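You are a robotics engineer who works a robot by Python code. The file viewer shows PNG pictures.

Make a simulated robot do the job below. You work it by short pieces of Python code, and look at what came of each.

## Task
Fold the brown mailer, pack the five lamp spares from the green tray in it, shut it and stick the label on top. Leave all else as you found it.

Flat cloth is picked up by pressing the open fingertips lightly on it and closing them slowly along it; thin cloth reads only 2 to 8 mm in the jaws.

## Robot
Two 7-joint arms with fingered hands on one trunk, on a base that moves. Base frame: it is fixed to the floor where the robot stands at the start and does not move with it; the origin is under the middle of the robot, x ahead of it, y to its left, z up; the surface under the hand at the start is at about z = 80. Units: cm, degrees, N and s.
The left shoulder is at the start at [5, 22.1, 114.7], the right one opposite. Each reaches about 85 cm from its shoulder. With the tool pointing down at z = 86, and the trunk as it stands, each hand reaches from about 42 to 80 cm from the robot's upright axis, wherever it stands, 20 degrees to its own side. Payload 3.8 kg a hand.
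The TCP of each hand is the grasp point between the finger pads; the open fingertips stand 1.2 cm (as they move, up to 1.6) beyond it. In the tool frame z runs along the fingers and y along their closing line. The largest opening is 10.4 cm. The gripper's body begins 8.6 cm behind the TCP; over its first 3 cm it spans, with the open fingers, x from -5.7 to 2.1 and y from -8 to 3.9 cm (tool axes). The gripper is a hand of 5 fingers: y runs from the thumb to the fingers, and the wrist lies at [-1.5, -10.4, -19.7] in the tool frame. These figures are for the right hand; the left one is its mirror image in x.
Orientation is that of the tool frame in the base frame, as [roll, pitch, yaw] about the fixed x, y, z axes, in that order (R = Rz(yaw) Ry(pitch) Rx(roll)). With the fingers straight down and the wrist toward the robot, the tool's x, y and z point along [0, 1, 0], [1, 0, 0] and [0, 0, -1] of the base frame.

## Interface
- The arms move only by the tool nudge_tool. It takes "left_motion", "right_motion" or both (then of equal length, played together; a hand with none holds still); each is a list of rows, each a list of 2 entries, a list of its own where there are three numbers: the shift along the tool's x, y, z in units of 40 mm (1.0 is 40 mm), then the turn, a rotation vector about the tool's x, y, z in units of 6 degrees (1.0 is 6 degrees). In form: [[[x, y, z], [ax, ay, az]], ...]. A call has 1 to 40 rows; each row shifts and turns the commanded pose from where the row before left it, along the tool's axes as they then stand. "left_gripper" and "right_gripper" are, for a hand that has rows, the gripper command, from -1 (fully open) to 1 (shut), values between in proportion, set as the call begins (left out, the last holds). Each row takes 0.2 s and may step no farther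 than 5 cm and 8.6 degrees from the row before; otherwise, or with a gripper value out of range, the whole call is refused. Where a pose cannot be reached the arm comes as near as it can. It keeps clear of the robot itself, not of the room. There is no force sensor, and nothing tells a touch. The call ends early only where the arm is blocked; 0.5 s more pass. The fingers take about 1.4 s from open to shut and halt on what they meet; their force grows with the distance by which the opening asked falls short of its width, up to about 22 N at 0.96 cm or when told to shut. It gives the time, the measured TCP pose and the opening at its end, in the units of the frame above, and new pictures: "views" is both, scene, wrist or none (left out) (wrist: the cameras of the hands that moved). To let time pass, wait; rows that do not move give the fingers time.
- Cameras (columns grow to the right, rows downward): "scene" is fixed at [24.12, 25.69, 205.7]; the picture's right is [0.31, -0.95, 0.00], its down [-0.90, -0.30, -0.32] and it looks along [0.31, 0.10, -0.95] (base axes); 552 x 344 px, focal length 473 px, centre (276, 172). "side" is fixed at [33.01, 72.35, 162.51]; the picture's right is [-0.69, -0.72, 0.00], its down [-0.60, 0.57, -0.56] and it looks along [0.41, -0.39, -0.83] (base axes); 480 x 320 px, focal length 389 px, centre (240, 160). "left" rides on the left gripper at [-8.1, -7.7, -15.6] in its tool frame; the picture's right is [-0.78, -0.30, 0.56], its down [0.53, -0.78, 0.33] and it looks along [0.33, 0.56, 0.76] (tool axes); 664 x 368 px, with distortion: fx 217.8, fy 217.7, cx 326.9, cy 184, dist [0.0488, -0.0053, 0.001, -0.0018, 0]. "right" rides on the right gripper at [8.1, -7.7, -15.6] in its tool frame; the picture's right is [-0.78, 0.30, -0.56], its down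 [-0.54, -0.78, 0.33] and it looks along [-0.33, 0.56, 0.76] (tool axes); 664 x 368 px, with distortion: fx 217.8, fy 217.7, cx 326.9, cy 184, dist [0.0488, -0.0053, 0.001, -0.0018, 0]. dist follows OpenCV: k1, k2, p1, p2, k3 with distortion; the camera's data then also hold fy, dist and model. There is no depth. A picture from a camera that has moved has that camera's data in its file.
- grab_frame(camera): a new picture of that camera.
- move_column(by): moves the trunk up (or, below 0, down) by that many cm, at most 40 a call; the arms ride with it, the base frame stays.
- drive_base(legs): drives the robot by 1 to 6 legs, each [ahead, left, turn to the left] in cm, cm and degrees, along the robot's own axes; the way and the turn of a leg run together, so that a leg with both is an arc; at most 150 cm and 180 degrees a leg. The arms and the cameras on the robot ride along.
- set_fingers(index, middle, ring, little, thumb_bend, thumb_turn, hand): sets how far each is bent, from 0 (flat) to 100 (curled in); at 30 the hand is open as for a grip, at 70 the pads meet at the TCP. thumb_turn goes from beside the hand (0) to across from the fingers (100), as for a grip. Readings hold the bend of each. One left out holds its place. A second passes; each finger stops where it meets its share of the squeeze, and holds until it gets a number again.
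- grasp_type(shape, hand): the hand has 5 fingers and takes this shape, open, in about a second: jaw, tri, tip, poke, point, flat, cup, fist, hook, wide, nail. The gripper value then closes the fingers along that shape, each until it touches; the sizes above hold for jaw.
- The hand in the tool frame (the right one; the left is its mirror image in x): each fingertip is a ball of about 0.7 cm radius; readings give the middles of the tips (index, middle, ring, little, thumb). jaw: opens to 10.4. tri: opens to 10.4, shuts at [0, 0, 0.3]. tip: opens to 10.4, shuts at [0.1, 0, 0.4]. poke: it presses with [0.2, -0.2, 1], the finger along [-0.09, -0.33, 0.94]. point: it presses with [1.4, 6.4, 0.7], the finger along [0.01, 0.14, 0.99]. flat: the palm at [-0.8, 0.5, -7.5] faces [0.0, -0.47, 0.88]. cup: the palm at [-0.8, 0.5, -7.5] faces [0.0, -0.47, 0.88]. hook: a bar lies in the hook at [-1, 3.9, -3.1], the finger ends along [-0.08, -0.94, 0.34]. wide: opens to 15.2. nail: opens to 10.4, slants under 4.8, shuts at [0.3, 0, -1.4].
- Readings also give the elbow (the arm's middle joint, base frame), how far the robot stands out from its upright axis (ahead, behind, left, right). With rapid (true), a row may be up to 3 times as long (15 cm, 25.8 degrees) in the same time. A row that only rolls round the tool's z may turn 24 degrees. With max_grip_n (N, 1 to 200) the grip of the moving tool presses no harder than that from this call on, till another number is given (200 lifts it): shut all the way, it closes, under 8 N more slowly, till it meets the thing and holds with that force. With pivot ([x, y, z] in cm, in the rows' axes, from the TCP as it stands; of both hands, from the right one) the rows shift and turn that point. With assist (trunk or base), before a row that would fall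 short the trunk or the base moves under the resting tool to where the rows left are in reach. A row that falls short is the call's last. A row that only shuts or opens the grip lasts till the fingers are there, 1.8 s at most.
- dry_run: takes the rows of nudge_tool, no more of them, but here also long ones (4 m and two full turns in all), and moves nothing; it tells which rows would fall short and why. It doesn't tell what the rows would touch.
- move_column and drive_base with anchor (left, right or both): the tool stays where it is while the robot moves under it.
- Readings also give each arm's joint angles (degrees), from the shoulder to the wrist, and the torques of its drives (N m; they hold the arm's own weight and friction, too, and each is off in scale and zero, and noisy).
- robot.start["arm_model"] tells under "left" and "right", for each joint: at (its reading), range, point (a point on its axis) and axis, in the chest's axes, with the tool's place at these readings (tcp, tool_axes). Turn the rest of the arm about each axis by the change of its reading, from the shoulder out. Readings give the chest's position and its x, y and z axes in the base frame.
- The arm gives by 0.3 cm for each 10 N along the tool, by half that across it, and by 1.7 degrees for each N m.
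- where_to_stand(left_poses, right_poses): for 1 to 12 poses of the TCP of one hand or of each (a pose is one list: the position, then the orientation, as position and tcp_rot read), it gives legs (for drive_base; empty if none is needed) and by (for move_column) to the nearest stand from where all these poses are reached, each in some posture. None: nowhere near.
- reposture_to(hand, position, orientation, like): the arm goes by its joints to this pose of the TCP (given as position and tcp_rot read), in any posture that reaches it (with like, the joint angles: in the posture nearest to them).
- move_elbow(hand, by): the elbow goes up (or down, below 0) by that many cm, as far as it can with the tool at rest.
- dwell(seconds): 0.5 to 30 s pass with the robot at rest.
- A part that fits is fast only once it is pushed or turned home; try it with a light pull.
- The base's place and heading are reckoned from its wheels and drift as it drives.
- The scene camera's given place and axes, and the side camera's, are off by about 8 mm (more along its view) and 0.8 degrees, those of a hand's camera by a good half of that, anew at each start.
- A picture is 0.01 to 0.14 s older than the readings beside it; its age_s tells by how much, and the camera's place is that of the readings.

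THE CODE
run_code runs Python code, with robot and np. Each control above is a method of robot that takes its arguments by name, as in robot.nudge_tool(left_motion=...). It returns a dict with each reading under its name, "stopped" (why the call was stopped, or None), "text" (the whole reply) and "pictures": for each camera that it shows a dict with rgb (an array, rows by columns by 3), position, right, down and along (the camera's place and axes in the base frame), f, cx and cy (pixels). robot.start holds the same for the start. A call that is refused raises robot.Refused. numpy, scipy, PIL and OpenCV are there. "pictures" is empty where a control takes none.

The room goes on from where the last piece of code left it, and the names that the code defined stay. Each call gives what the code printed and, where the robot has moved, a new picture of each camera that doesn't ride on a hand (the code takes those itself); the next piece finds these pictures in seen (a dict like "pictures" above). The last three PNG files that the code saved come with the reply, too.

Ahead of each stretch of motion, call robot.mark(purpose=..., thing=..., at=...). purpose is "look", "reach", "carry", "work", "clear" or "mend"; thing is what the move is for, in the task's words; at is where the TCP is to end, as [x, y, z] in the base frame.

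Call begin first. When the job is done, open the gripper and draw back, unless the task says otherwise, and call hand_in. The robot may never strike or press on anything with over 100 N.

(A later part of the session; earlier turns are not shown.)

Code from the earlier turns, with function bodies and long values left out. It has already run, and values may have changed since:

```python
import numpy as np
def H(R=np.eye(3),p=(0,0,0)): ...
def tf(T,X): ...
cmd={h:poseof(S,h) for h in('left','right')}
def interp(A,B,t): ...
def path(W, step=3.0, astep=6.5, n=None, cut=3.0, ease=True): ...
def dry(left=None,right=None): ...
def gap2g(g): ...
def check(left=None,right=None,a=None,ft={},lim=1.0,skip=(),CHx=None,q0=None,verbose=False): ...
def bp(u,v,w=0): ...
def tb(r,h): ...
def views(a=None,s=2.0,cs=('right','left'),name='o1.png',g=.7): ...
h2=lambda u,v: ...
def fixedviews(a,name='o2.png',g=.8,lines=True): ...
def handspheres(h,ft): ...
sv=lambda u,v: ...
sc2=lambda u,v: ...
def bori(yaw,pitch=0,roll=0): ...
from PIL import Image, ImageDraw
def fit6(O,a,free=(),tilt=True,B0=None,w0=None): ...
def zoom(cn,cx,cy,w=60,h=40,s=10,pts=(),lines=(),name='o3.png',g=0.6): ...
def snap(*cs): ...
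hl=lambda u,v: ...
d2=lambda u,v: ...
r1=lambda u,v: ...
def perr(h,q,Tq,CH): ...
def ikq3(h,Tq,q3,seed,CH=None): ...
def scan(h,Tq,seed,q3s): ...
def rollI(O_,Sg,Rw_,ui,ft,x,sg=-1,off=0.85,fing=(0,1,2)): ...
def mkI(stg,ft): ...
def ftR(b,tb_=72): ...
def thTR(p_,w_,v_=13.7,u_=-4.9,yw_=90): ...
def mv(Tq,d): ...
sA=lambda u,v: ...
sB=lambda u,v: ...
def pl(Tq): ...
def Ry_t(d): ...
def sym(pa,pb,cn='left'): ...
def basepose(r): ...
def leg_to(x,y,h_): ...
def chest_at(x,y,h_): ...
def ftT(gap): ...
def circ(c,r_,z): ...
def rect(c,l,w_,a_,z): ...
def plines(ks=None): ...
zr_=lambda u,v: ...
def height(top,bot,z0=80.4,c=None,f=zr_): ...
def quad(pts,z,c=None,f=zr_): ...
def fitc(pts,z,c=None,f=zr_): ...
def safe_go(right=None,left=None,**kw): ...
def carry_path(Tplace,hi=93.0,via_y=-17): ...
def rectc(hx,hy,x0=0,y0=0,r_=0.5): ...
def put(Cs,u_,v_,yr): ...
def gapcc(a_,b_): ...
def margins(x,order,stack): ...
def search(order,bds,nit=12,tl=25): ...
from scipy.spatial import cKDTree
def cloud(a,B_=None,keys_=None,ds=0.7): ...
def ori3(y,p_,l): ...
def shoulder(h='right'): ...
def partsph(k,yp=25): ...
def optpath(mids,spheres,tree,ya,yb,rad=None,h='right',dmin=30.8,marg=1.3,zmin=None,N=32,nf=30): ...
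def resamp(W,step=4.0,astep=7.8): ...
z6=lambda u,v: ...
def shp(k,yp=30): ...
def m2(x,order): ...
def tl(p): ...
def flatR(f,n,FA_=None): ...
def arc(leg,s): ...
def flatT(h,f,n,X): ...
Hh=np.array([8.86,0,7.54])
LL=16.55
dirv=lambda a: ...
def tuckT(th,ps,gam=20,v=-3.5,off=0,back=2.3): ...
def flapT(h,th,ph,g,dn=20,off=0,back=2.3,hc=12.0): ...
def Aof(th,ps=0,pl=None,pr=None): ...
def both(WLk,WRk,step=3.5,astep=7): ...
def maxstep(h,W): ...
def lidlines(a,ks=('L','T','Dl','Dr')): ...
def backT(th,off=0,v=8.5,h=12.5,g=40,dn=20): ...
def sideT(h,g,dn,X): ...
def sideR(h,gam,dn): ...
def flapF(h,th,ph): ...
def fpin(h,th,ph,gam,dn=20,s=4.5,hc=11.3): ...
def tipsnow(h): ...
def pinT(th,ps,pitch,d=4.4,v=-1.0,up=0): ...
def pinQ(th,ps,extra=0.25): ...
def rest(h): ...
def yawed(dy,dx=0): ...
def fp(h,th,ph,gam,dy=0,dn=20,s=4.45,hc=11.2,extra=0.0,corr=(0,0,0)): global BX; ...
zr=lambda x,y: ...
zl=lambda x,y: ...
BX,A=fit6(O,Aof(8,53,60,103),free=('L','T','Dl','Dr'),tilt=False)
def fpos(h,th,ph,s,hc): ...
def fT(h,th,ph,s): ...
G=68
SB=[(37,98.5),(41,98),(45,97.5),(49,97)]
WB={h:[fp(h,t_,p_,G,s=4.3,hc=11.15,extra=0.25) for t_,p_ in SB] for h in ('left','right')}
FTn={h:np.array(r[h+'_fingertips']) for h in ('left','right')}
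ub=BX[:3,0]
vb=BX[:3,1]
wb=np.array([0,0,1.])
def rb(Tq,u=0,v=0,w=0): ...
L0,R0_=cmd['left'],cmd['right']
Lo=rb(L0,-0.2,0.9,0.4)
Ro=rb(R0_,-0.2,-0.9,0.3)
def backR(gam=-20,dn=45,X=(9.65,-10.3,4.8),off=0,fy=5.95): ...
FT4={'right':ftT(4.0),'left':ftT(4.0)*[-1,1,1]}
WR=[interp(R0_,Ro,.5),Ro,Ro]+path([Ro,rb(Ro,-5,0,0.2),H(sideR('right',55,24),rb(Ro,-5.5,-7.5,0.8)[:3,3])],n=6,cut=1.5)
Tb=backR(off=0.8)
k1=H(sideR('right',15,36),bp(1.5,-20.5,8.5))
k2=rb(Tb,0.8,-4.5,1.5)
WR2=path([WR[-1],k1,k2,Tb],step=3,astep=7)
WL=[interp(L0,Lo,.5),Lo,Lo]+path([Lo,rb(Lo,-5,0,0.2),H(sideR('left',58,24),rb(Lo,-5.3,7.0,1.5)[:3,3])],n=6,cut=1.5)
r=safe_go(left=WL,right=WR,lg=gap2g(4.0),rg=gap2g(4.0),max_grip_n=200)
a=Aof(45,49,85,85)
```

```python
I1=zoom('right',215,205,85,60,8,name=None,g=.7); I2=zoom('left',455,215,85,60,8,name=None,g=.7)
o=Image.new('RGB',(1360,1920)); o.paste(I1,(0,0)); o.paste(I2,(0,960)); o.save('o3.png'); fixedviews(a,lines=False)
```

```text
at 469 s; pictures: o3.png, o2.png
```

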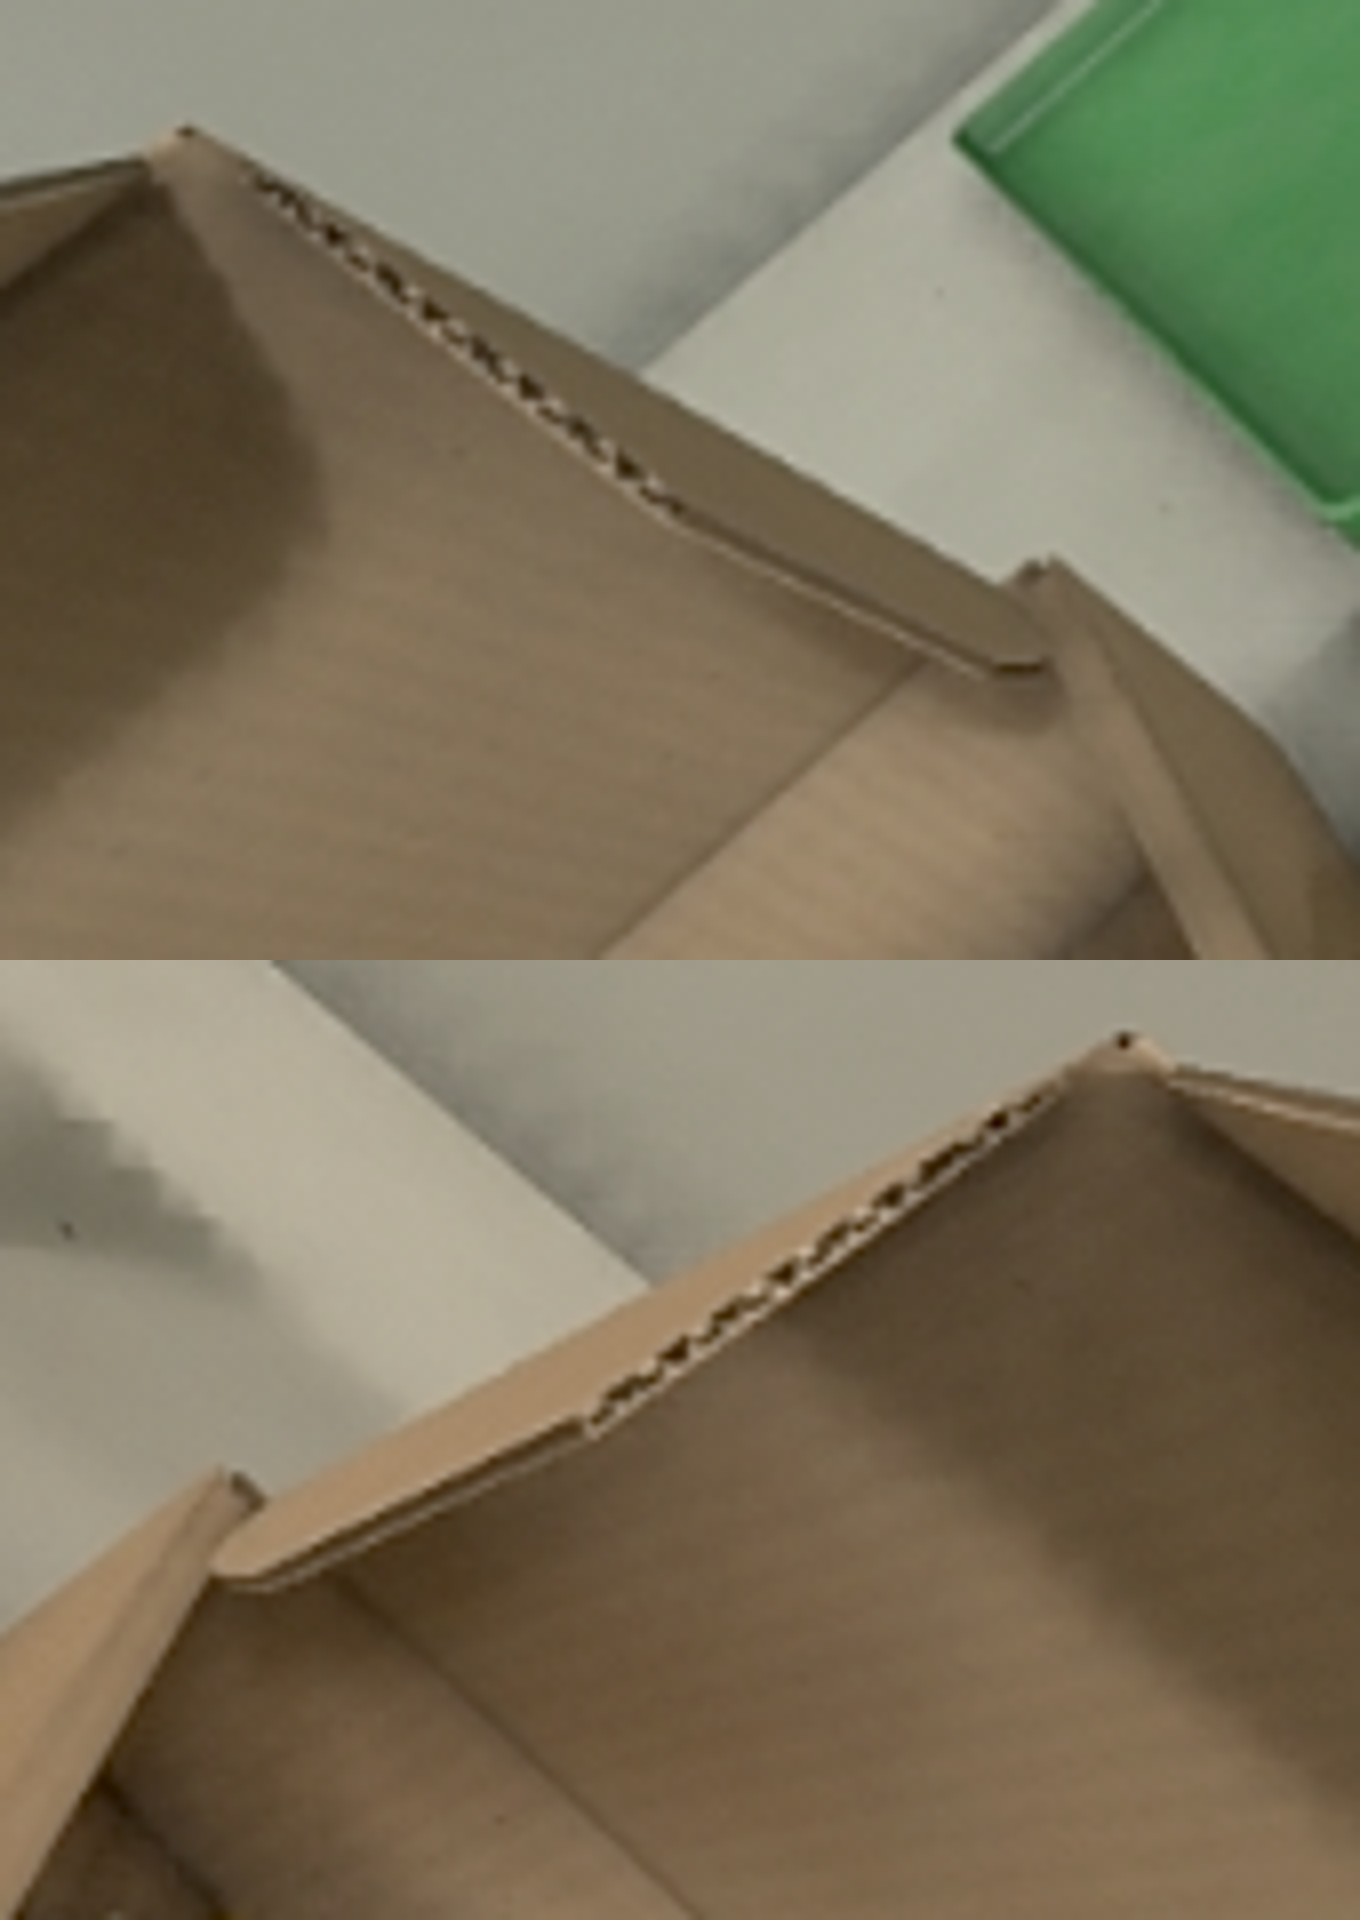

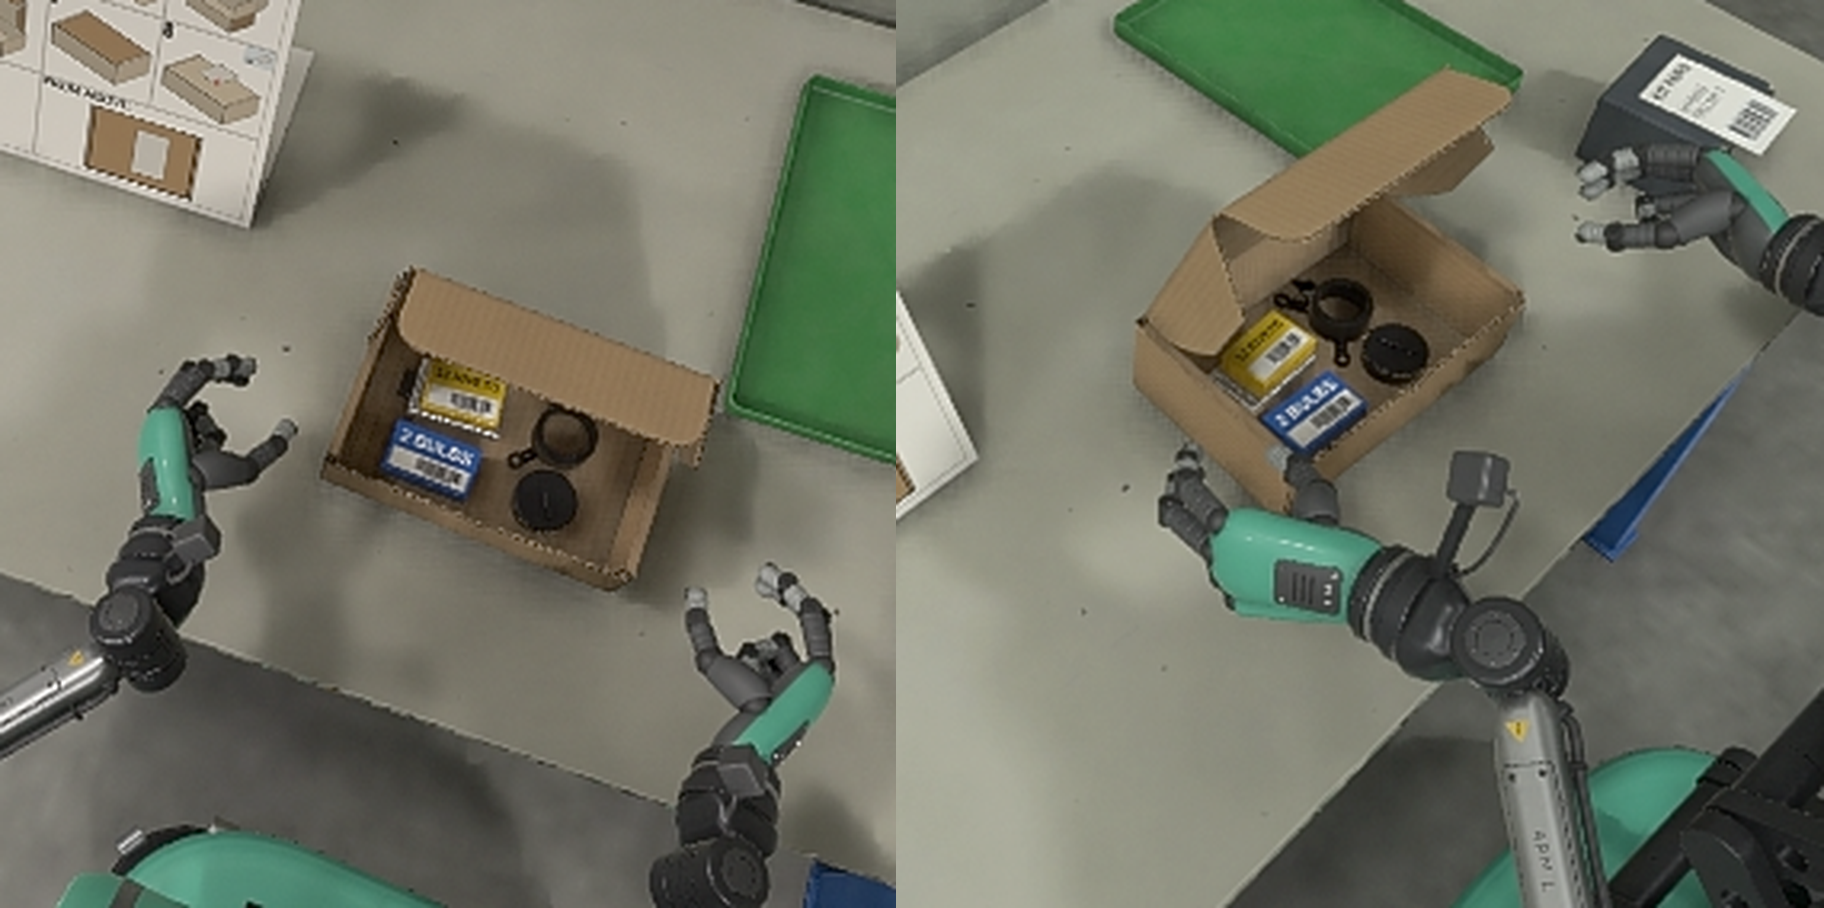

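```python
zr=lambda x,y:(130+x/8-0.5,145+y/8-0.5); zl=lambda x,y:(370+x/8-0.5,155+(y-960)/8-0.5)
O=[('right',zr(187,140),'L',32.55,-11.45),('right',zr(680,520),'Dr',29.6,-18.15),('right',zr(988,668),'Dr',23.3,-18.15),('right',zr(1030,572),'B',16,-12.4),
 ('left',zl(1125,1045),'L',32.55,11.45),('left',zl(590,1425),'Dl',29.6,18.15),('left',zl(270,1582),'Dl',23.3,18.15),('left',zl(240,1480),'B',16,12.4),('left',hl(620,1385),'F',-8.45,12.55),('right',h2(682,648),'F',-8.45,-12.55),
 ('scene',sc2(326,459),'F',-15.85,12.55),('scene',sc2(321,478),'F',-8.45,12.55),('scene',sc2(613,590),'F',-8.45,-12.55),('scene',sc2(413,268),'L',32.55,11.45),('scene',sc2(718,381),'L',32.55,-11.45),('scene',sc2(370,337),'Dl',29.6,18.15),('scene',sc2(698,463),'Dr',29.6,-18.15),('scene',sc2(415,349),'T',39.5,9.0),('scene',sc2(672,445),'T',39.5,-9.0),
 ('side',sv(1524,296),'F',-15.85,-12.55),('side',sv(1215,218),'L',32.55,11.45),('side',sv(1446,68),'L',32.55,-11.45),('side',sv(1243,315),'Dl',29.6,18.15),('side',sv(1493,146),'Dr',29.6,-18.15),('side',sv(1302,237),'T',39.5,9.0),('side',sv(1133,382),'B',8.45,12.7)]
BX,A=fit6(O,Aof(22,50,80,80),free=('L','T','Dl','Dr'),tilt=False)
views(A); fixedviews(A); print(A['L']+A['B']-90)
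```

```text
fit [65.78 14.96 -4.01 -0.   -0.    0.   24.81 51.97 79.36 76.45] ('L', 'T', 'Dl', 'Dr')
 res [[-1.0, -0.1], [-0.3, -0.2], [-0.1, -0.1], [-0.4, -0.3], [0.4, -0.1], [0.0, -0.0], [-0.0, -0.0], [0.3, -0.2], [0.1, -0.1], [-0.5, -0.1], [0.1, 0.1], [0.2, -0.0], [-0.4, 0.0], [0.1, 0.0], [-0.1, 0.0], [-0.1, 0.4], [-0.1, 0.4], [0.2, 0.1], [-0.4, -0.0], [0.0, 0.3], [0.1, -0.1], [0.2, 0.1], [0.2, 0.3], [0.2, 0.3], [0.8, -0.1], [0.0, 0.1]]
21.687647249660586
at 469 s; pictures: o1.png, o2.png
```

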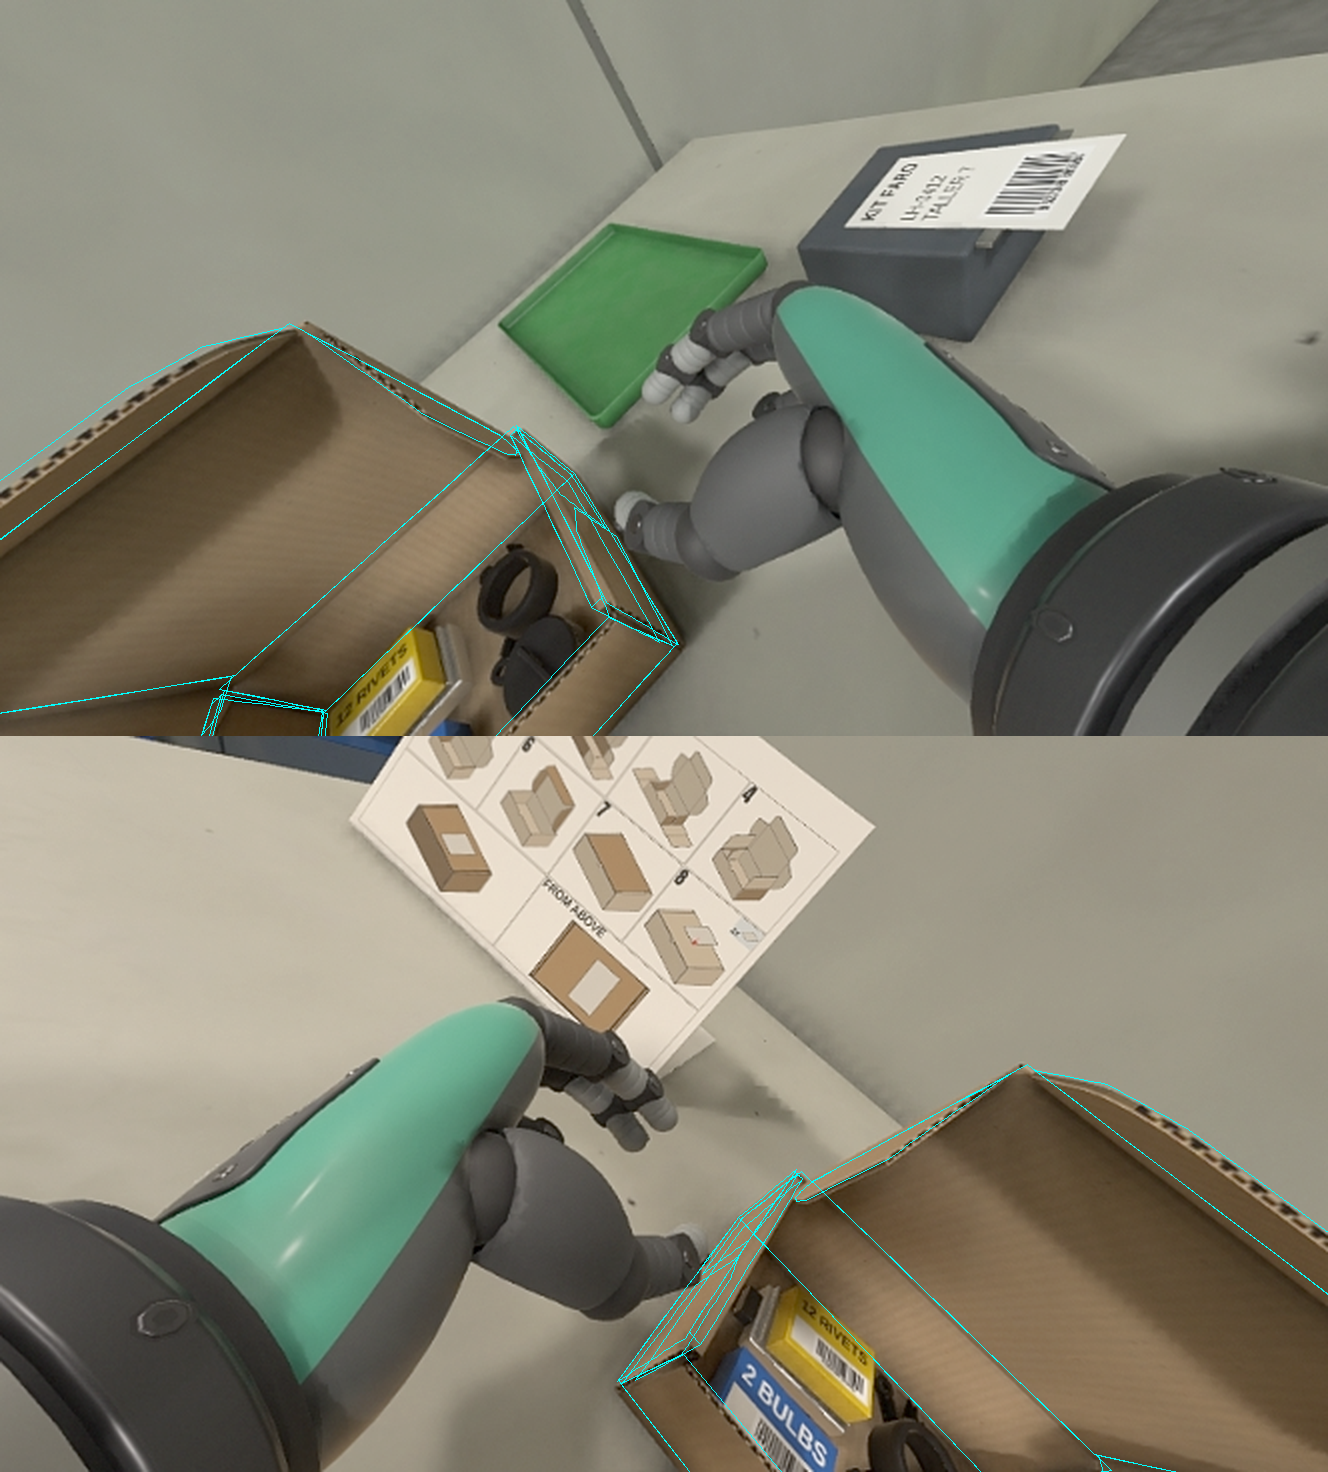

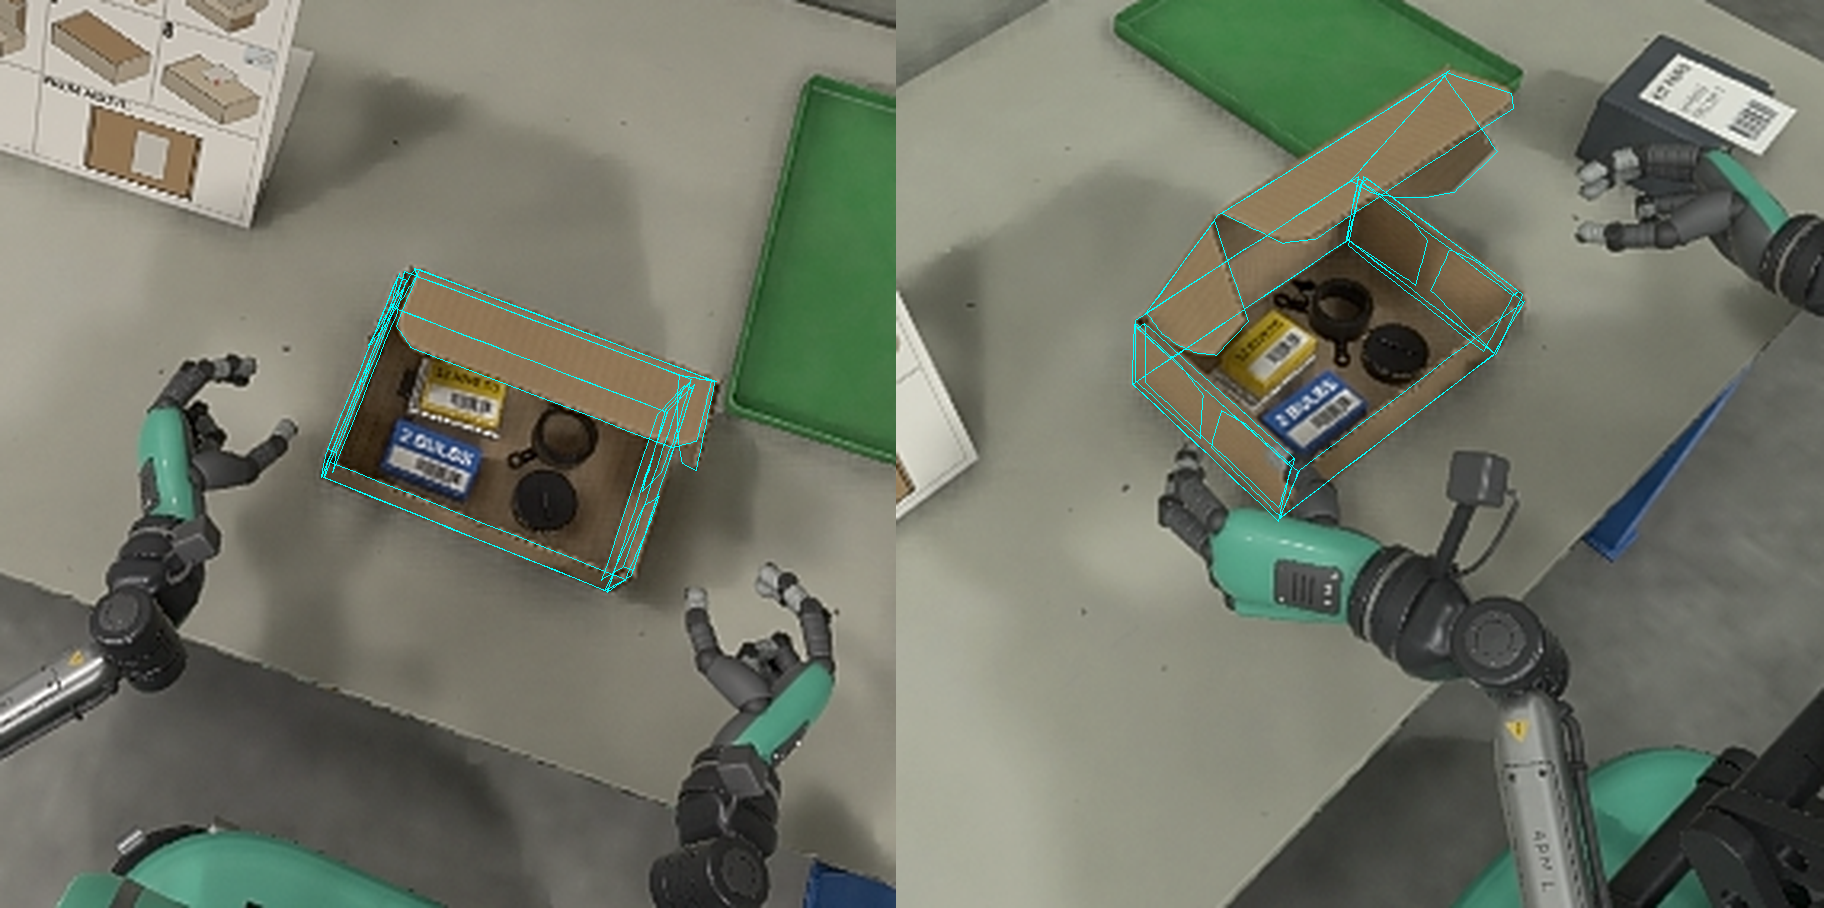

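```python
A['T']=54; ub=BX[:3,0]; vb=BX[:3,1]
body=cloud(Aof(40,60,84,84),keys_=('B','L','Dr','Br','Or','Ir','Sr','Fr','F'),ds=0.25); TB=cKDTree(body)
spR,nmR=handspheres('right',ftT(10.4))
for gam,dn,v_,w_ in [(-20,45,-10.3,4.8),(-20,35,-10.3,3.8),(-25,35,-10,3.8),(-25,45,-10,3.5),(-18,30,-10.5,4.0),(-28,40,-9.8,3.8)]:
    for off in np.arange(2,-0.6,-0.05):
        Tq=backR(gam,dn,(9.5,v_,w_),off); X=tf(Tq,spR[:,:3]); d=TB.query(X)[0]-spR[:,3]-0.15
        m=np.array([not n.startswith('thumb') for n in nmR])
        if d[m].min()<0.1: break
    i=np.argmin(np.where(m,d,9)); wr=tf(Tq,np.array([-1.5,-10.4,-19.7]))
    print(gam,dn,v_,w_,'off %.2f'%off,nmR[i],np.round(tf(np.linalg.inv(BX),X[i]),1),'thumb %.2f'%d[~m].min(),'low %.1f'%((X[:,2]-spR[:,3]).min()-80.1),'reach %.1f'%np.linalg.norm(wr-shoulder('right')))
```

```text
-20 45 -10.3 4.8 off 1.15 index [  9.9 -12.6   8.1] thumb 0.34 low 3.4 reach 56.3
-20 35 -10.3 3.8 off 0.90 index [  9.8 -13.1   6.7] thumb 0.26 low 2.3 reach 58.0
-25 35 -10 3.8 off 0.75 index [  9.9 -12.9   6.7] thumb 0.94 low 2.3 reach 59.7
-25 45 -10 3.5 off 1.05 index [ 10.  -12.4   6.8] thumb 1.02 low 2.1 reach 58.3
-18 30 -10.5 4.0 off 0.85 index [  9.9 -12.6   6.2] thumb 0.06 low 2.3 reach 58.0
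-28 40 -9.8 3.8 off 0.80 index [ 10.  -12.5   6.9] thumb 1.37 low 2.4 reach 59.9
at 469 s; pictures: none, as the robot has not moved
```

```python
TH=np.array([0,-2.78,0.3]); FG=np.array([0,2.72,0.38])   # left thumb and finger tips at gap 4
def thumbT(th,ps,pitch,d,off=0,v=-6.0,yaw=-12):
    X=Hh+LL*dirv(th)+d*dirv(th+ps)+(0.88+off)*dirv(th+ps-90)+[0,v,0]; R_=bori(yaw,pitch); return H(R_,tf(BX,X)-R_@TH)
PS=[(23,55,15,4.6),(28,61,17,4.5),(33.5,68,20,4.4),(39,77,23,4.3),(45,86,26,4.15),(51,95,29,4.0),(57,103,33,3.9),(62,104,36,3.85),(67,102,39,3.85),(72,99,42,3.85)]
for s in PS:
    Tq=thumbT(*s); F_=tf(np.linalg.inv(BX),tf(Tq,FG))-Hh; print(s,'finger over lid %.2f'%(F_@dirv(s[0]-90)-0.85),'e %.1f'%(LL-F_@dirv(s[0])))
Tpre=thumbT(21.7,54,15,4.6,off=1.5)
L0=cmd['left']
m1=interp(L0,Tpre,0.45); m1[:3,3]=bp(-8,15,24); m2=interp(L0,Tpre,0.85); m2[:3,3]=bp(-2,3,29.5)
Tb=backR(-22,42,(9.5,-10.2,3.8),1.05)
k1=H(sideR('right',18,34),bp(0.5,-21.5,8.5)); k2=rb(Tb,1.0,-4.5,1.2)
WL,WR=both([L0,m1,m2,Tpre],[cmd['right'],k1,k2,Tb],3.5,7.5)
WP=[thumbT(*s) for s in PS]
print(len(WL),maxstep('left',WL),maxstep('right',WR)); print(dry(left=WL+WP,right=WR+[Tb]*len(WP))[:200])
check(WL,WR,A,ft={'right':ftT(10.4),'left':FT4['left']},lim=1.3)
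```

```text
(23, 55, 15, 4.6) finger over lid 1.21 e -2.6
(28, 61, 17, 4.5) finger over lid 0.92 e -1.9
(33.5, 68, 20, 4.4) finger over lid 0.63 e -1.2
(39, 77, 23, 4.3) finger over lid 0.34 e -0.3
(45, 86, 26, 4.15) finger over lid 0.17 e 0.6
(51, 95, 29, 4.0) finger over lid 0.09 e 1.5
(57, 103, 33, 3.9) finger over lid 0.09 e 2.2
(62, 104, 36, 3.85) finger over lid 0.06 e 2.5
(67, 102, 39, 3.85) finger over lid -0.02 e 2.5
(72, 99, 42, 3.85) finger over lid -0.10 e 2.5
15 (np.float64(3.3), np.float64(7.2)) (np.float64(2.3), np.float64(6.3))
every row is in reach
left fingertips at the last pose, as now bent (base frame): [[60.7, 7.6, 92.8], [61.2, 9.3, 92.8], [55.4, 12.6, 94.9], [55.1, 13.8, 95.3], [56.9, 9.6, 89.2]]
right fingertips at 
rows 15 ik err {'left': np.float64(0.0), 'right': np.float64(0.0)} end q {'left': [82, 24, -56, 100, 38, -85, 47], 'right': [70, 29, -70, 56, 120, -45, -8]}
  r B/index 0.10@14; r Br/index 0.10@14; r Or/index 0.37@14; r Fr/thumb_tip 0.67@14; r L/index 0.73@14; r B/index_tip 0.81@14; r Dr/index 0.84@14; r Sr/index 0.86@14; r Ir/index 0.90@14; r Or/thumb_tip 1.03@14; l T/middle_tip 1.25@7; r Br/index_tip 1.28@12
at 469 s; pictures: scene, side
```

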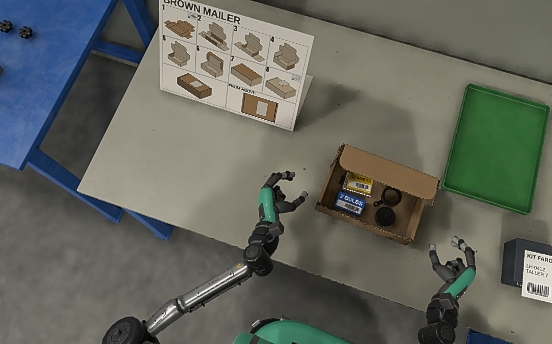

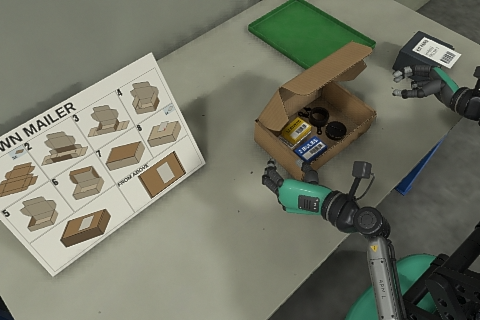

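```python
m1[:3,3]=bp(-8.5,15.5,25); m2[:3,3]=bp(-2.5,4,30.5)
Tb1=rb(Tb,0.35,0,0)
WL,WR=both([L0,m1,m2,Tpre],[cmd['right'],k1,k2,Tb1],3.5,7.5)
check(WL,WR,A,ft={'right':ftT(10.4),'left':FT4['left']},lim=1.3)
robot.mark(purpose='reach',thing='tuck of the mailer lid (right hand steadies the box)',at=[round(float(v),1) for v in Tpre[:3,3]])
r=safe_go(left=WL,right=WR,rg=-1)
snap('right','left','scene','side'); views(A); fixedviews(A)
print(tb(r,'right'),tb(r,'left'))
```

```text
rows 16 ik err {'left': np.float64(1.4), 'right': np.float64(0.0)} end q {'left': [-63, 144, 83, 104, 59, -60, 67], 'right': [70, 28, -70, 54, 120, -46, -8]}
  r B/index 0.44@15; r Br/index 0.44@15; r Or/index 0.72@15; r Fr/thumb_tip 0.80@15; r L/index 0.96@15; r Or/thumb_tip 1.03@15; r Dr/index 1.08@15; r B/index_tip 1.16@15; r Sr/index 1.19@15; r Ir/index 1.23@15; r Br/thumb_tip 1.25@15
>> None ["left joints allow a turn about the tool's z of: [130.0, -120.0]", "right joints allow a turn about the tool's z of: [90.0, -30.0]"]
left [66.7, 8.38, 107.62] [164.9, 0.0, 74.2] off [-0.04  0.05  0.05] 0.2 gap 4.11 q [80, 24, -54, 100, 36, -86, 46]
right [70.13, 2.05, 84.4] [-180.0, -47.9, 107.8] off [-0.23  0.11  0.17] 0.2 gap 9.87 q [60, 23, -45, 55, 97, -55, -3]
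Traceback (most recent call last):
  File "code312", line 8, in <module>
    snap('right','left','scene','side'); views(A); fixedviews(A)
                                         ~~~~~^^^
  File "code15", line 11, in views
    ims=[overlay(gam(C[c],g),[],s,None,lines=boxlines(BX,a) if a is not None else None) for c in cs]
                 ~~~^^^^^^^^
TypeError: 'int' object is not callable
at 474 s; pictures: scene, side
```

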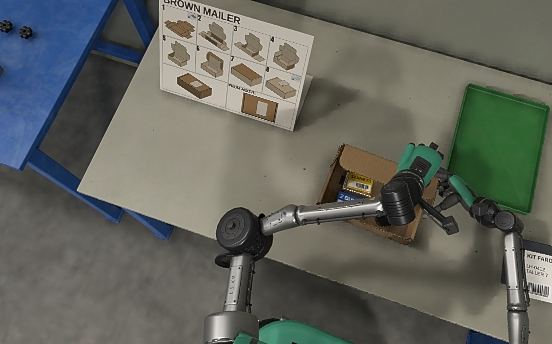

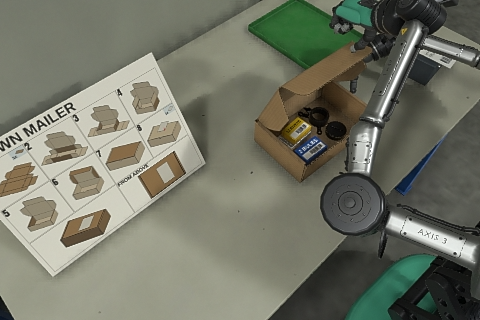

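```python
def gam(c,g=.7):
    d=dict(c); d['rgb']=((c['rgb']/255.)**g*255).astype(np.uint8); return d
views(A); fixedviews(A)
print(tb(r,'right'),tb(r,'left'))
```

```text
[[ 10.42  -9.6    4.63]
 [ 10.87 -10.61   3.22]
 [  6.82 -18.22   6.01]
 [  7.06 -19.36   5.71]
 [ -0.32 -14.59   4.27]] [[ 3.83 -7.97 27.72]
 [ 4.2  -6.2  27.74]
 [-0.17 -3.67 32.52]
 [-0.27 -2.46 33.14]
 [-1.15 -5.94 26.43]]
at 474 s; pictures: o1.png, o2.png
```

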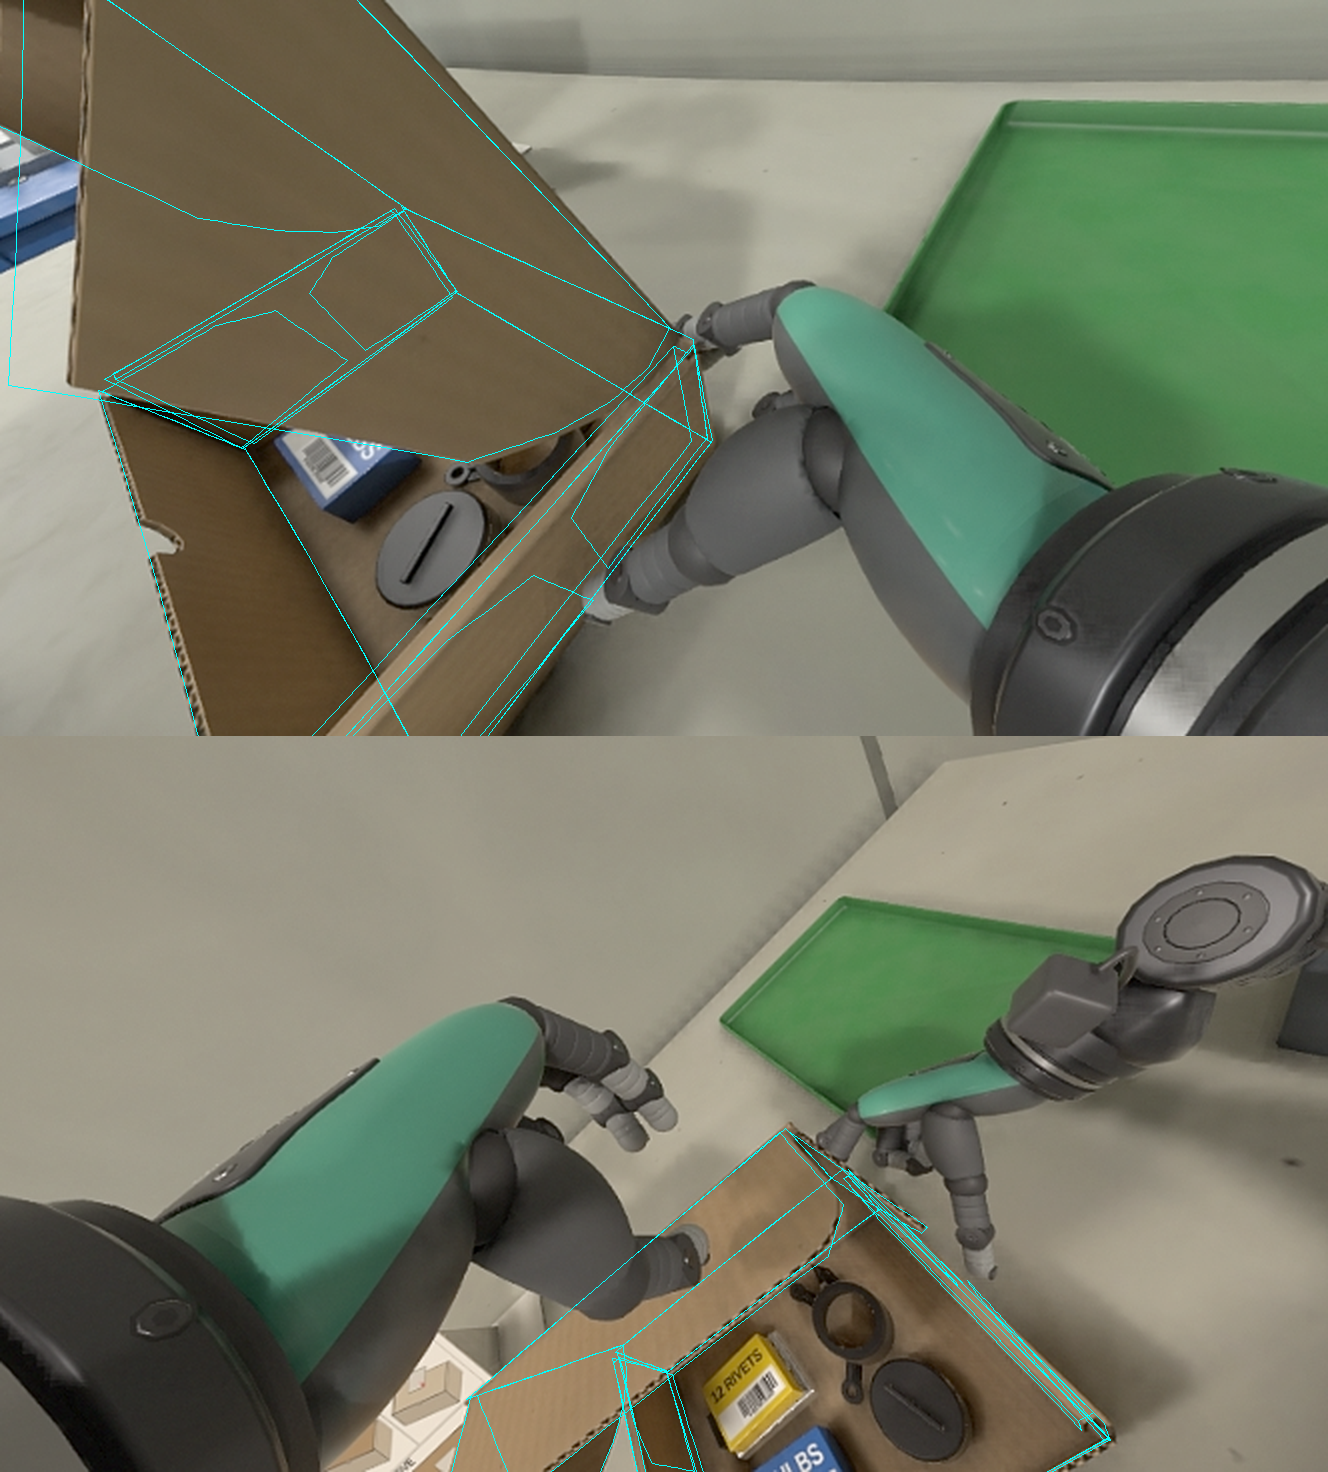

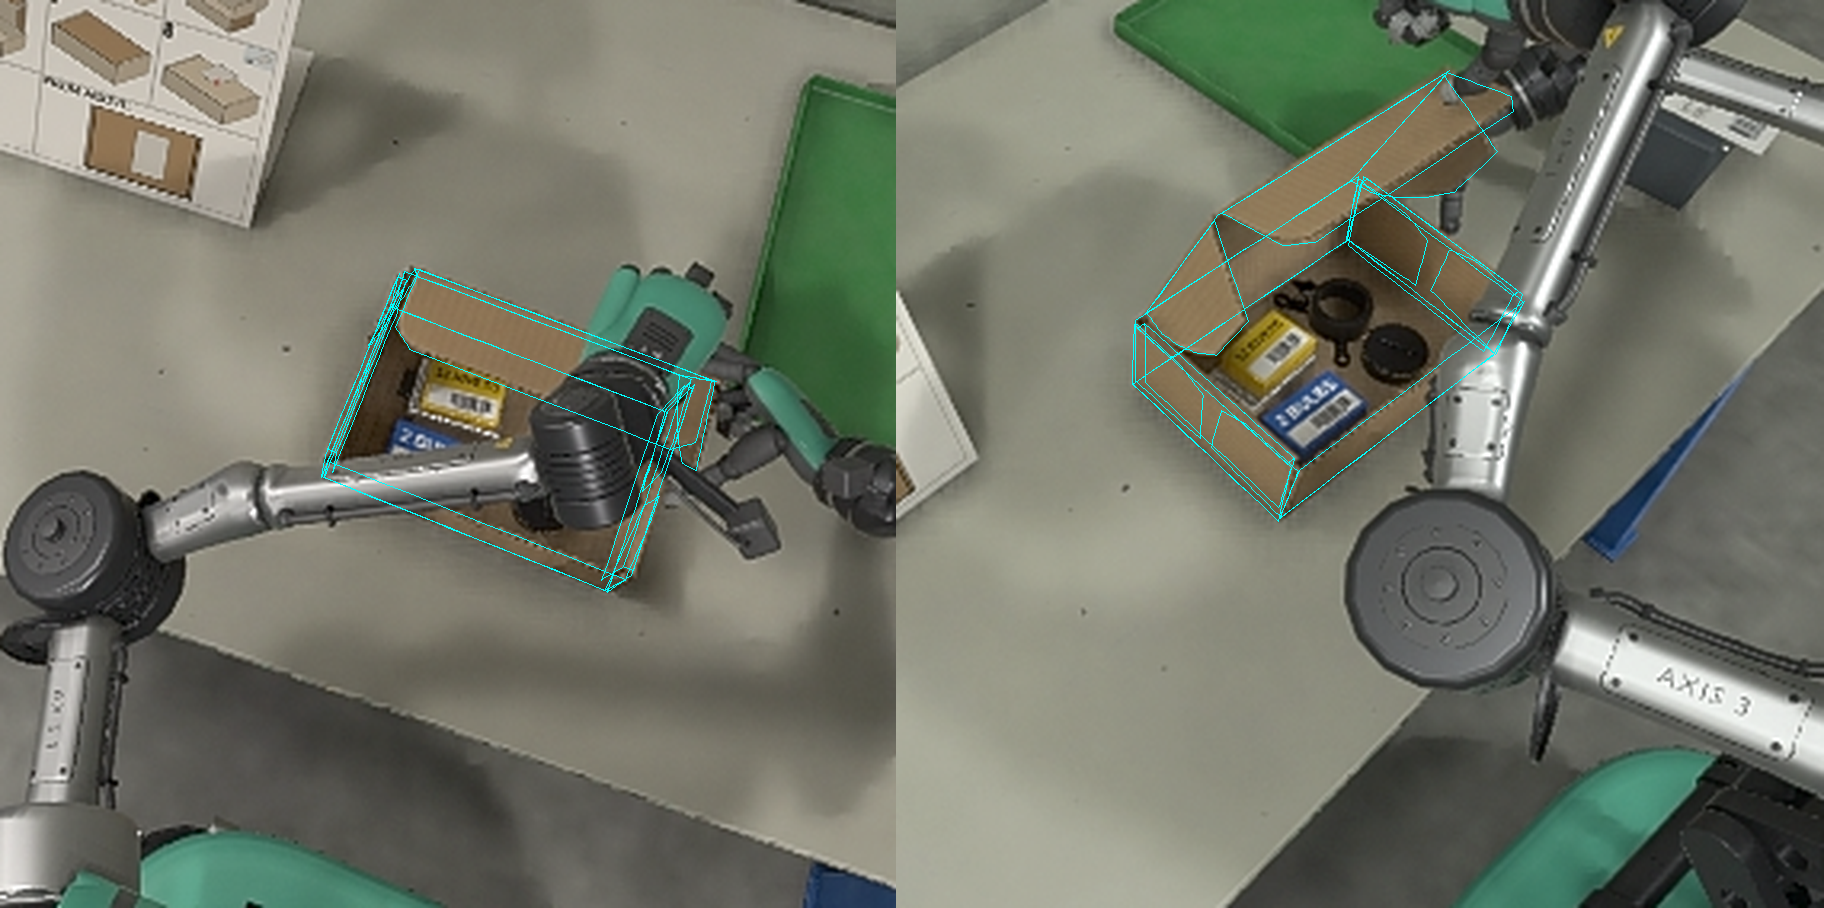

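```python
Tb2=rb(cmd['right'],-0.2,0,0)
W=[thumbT(21.7,54,15,4.6,off=0.3)]+WP[:4]
W=resamp([cmd['left']]+W,1.6,6)
robot.mark(purpose='work',thing='shut the mailer: tuck in behind the front wall',at=[round(float(v),1) for v in WP[-1][:3,3]])
r=safe_go(left=W,right=[Tb2]*len(W))
snap('right','left','scene','side'); a=Aof(39,77,83,83); views(a); fixedviews(a)
print(tb(r,'left'),r['left_fingertips'])
```

```text
>> None ["left joints allow a turn about the tool's z of: [220.0, -50.0]", "right joints allow a turn about the tool's z of: [90.0, -30.0]"]
left [61.62, 8.71, 101.33] [156.3, 0.1, 74.2] off [-0.29  0.    0.46] 0.7 gap 3.93 q [68, 32, -59, 119, 21, -81, 56]
right [69.99, 2.05, 84.34] [179.9, -47.9, 107.9] off [-0.17  0.1   0.11] 0.2 gap 9.87 q [60, 23, -45, 56, 96, -54, -3]
[[-1.33 -7.98 21.84]
 [-1.17 -6.33 21.75]
 [-5.98 -3.54 25.86]
 [-6.17 -2.3  26.41]
 [-6.07 -6.   19.76]] [[-0.94, 2.69, 0.41], [0.71, 2.49, 0.42], [2.45, -0.69, -5.47], [3.62, -0.87, -6.16], [0.03, -2.76, 0.28]]
at 477 s; pictures: scene, side, o1.png, o2.png
```

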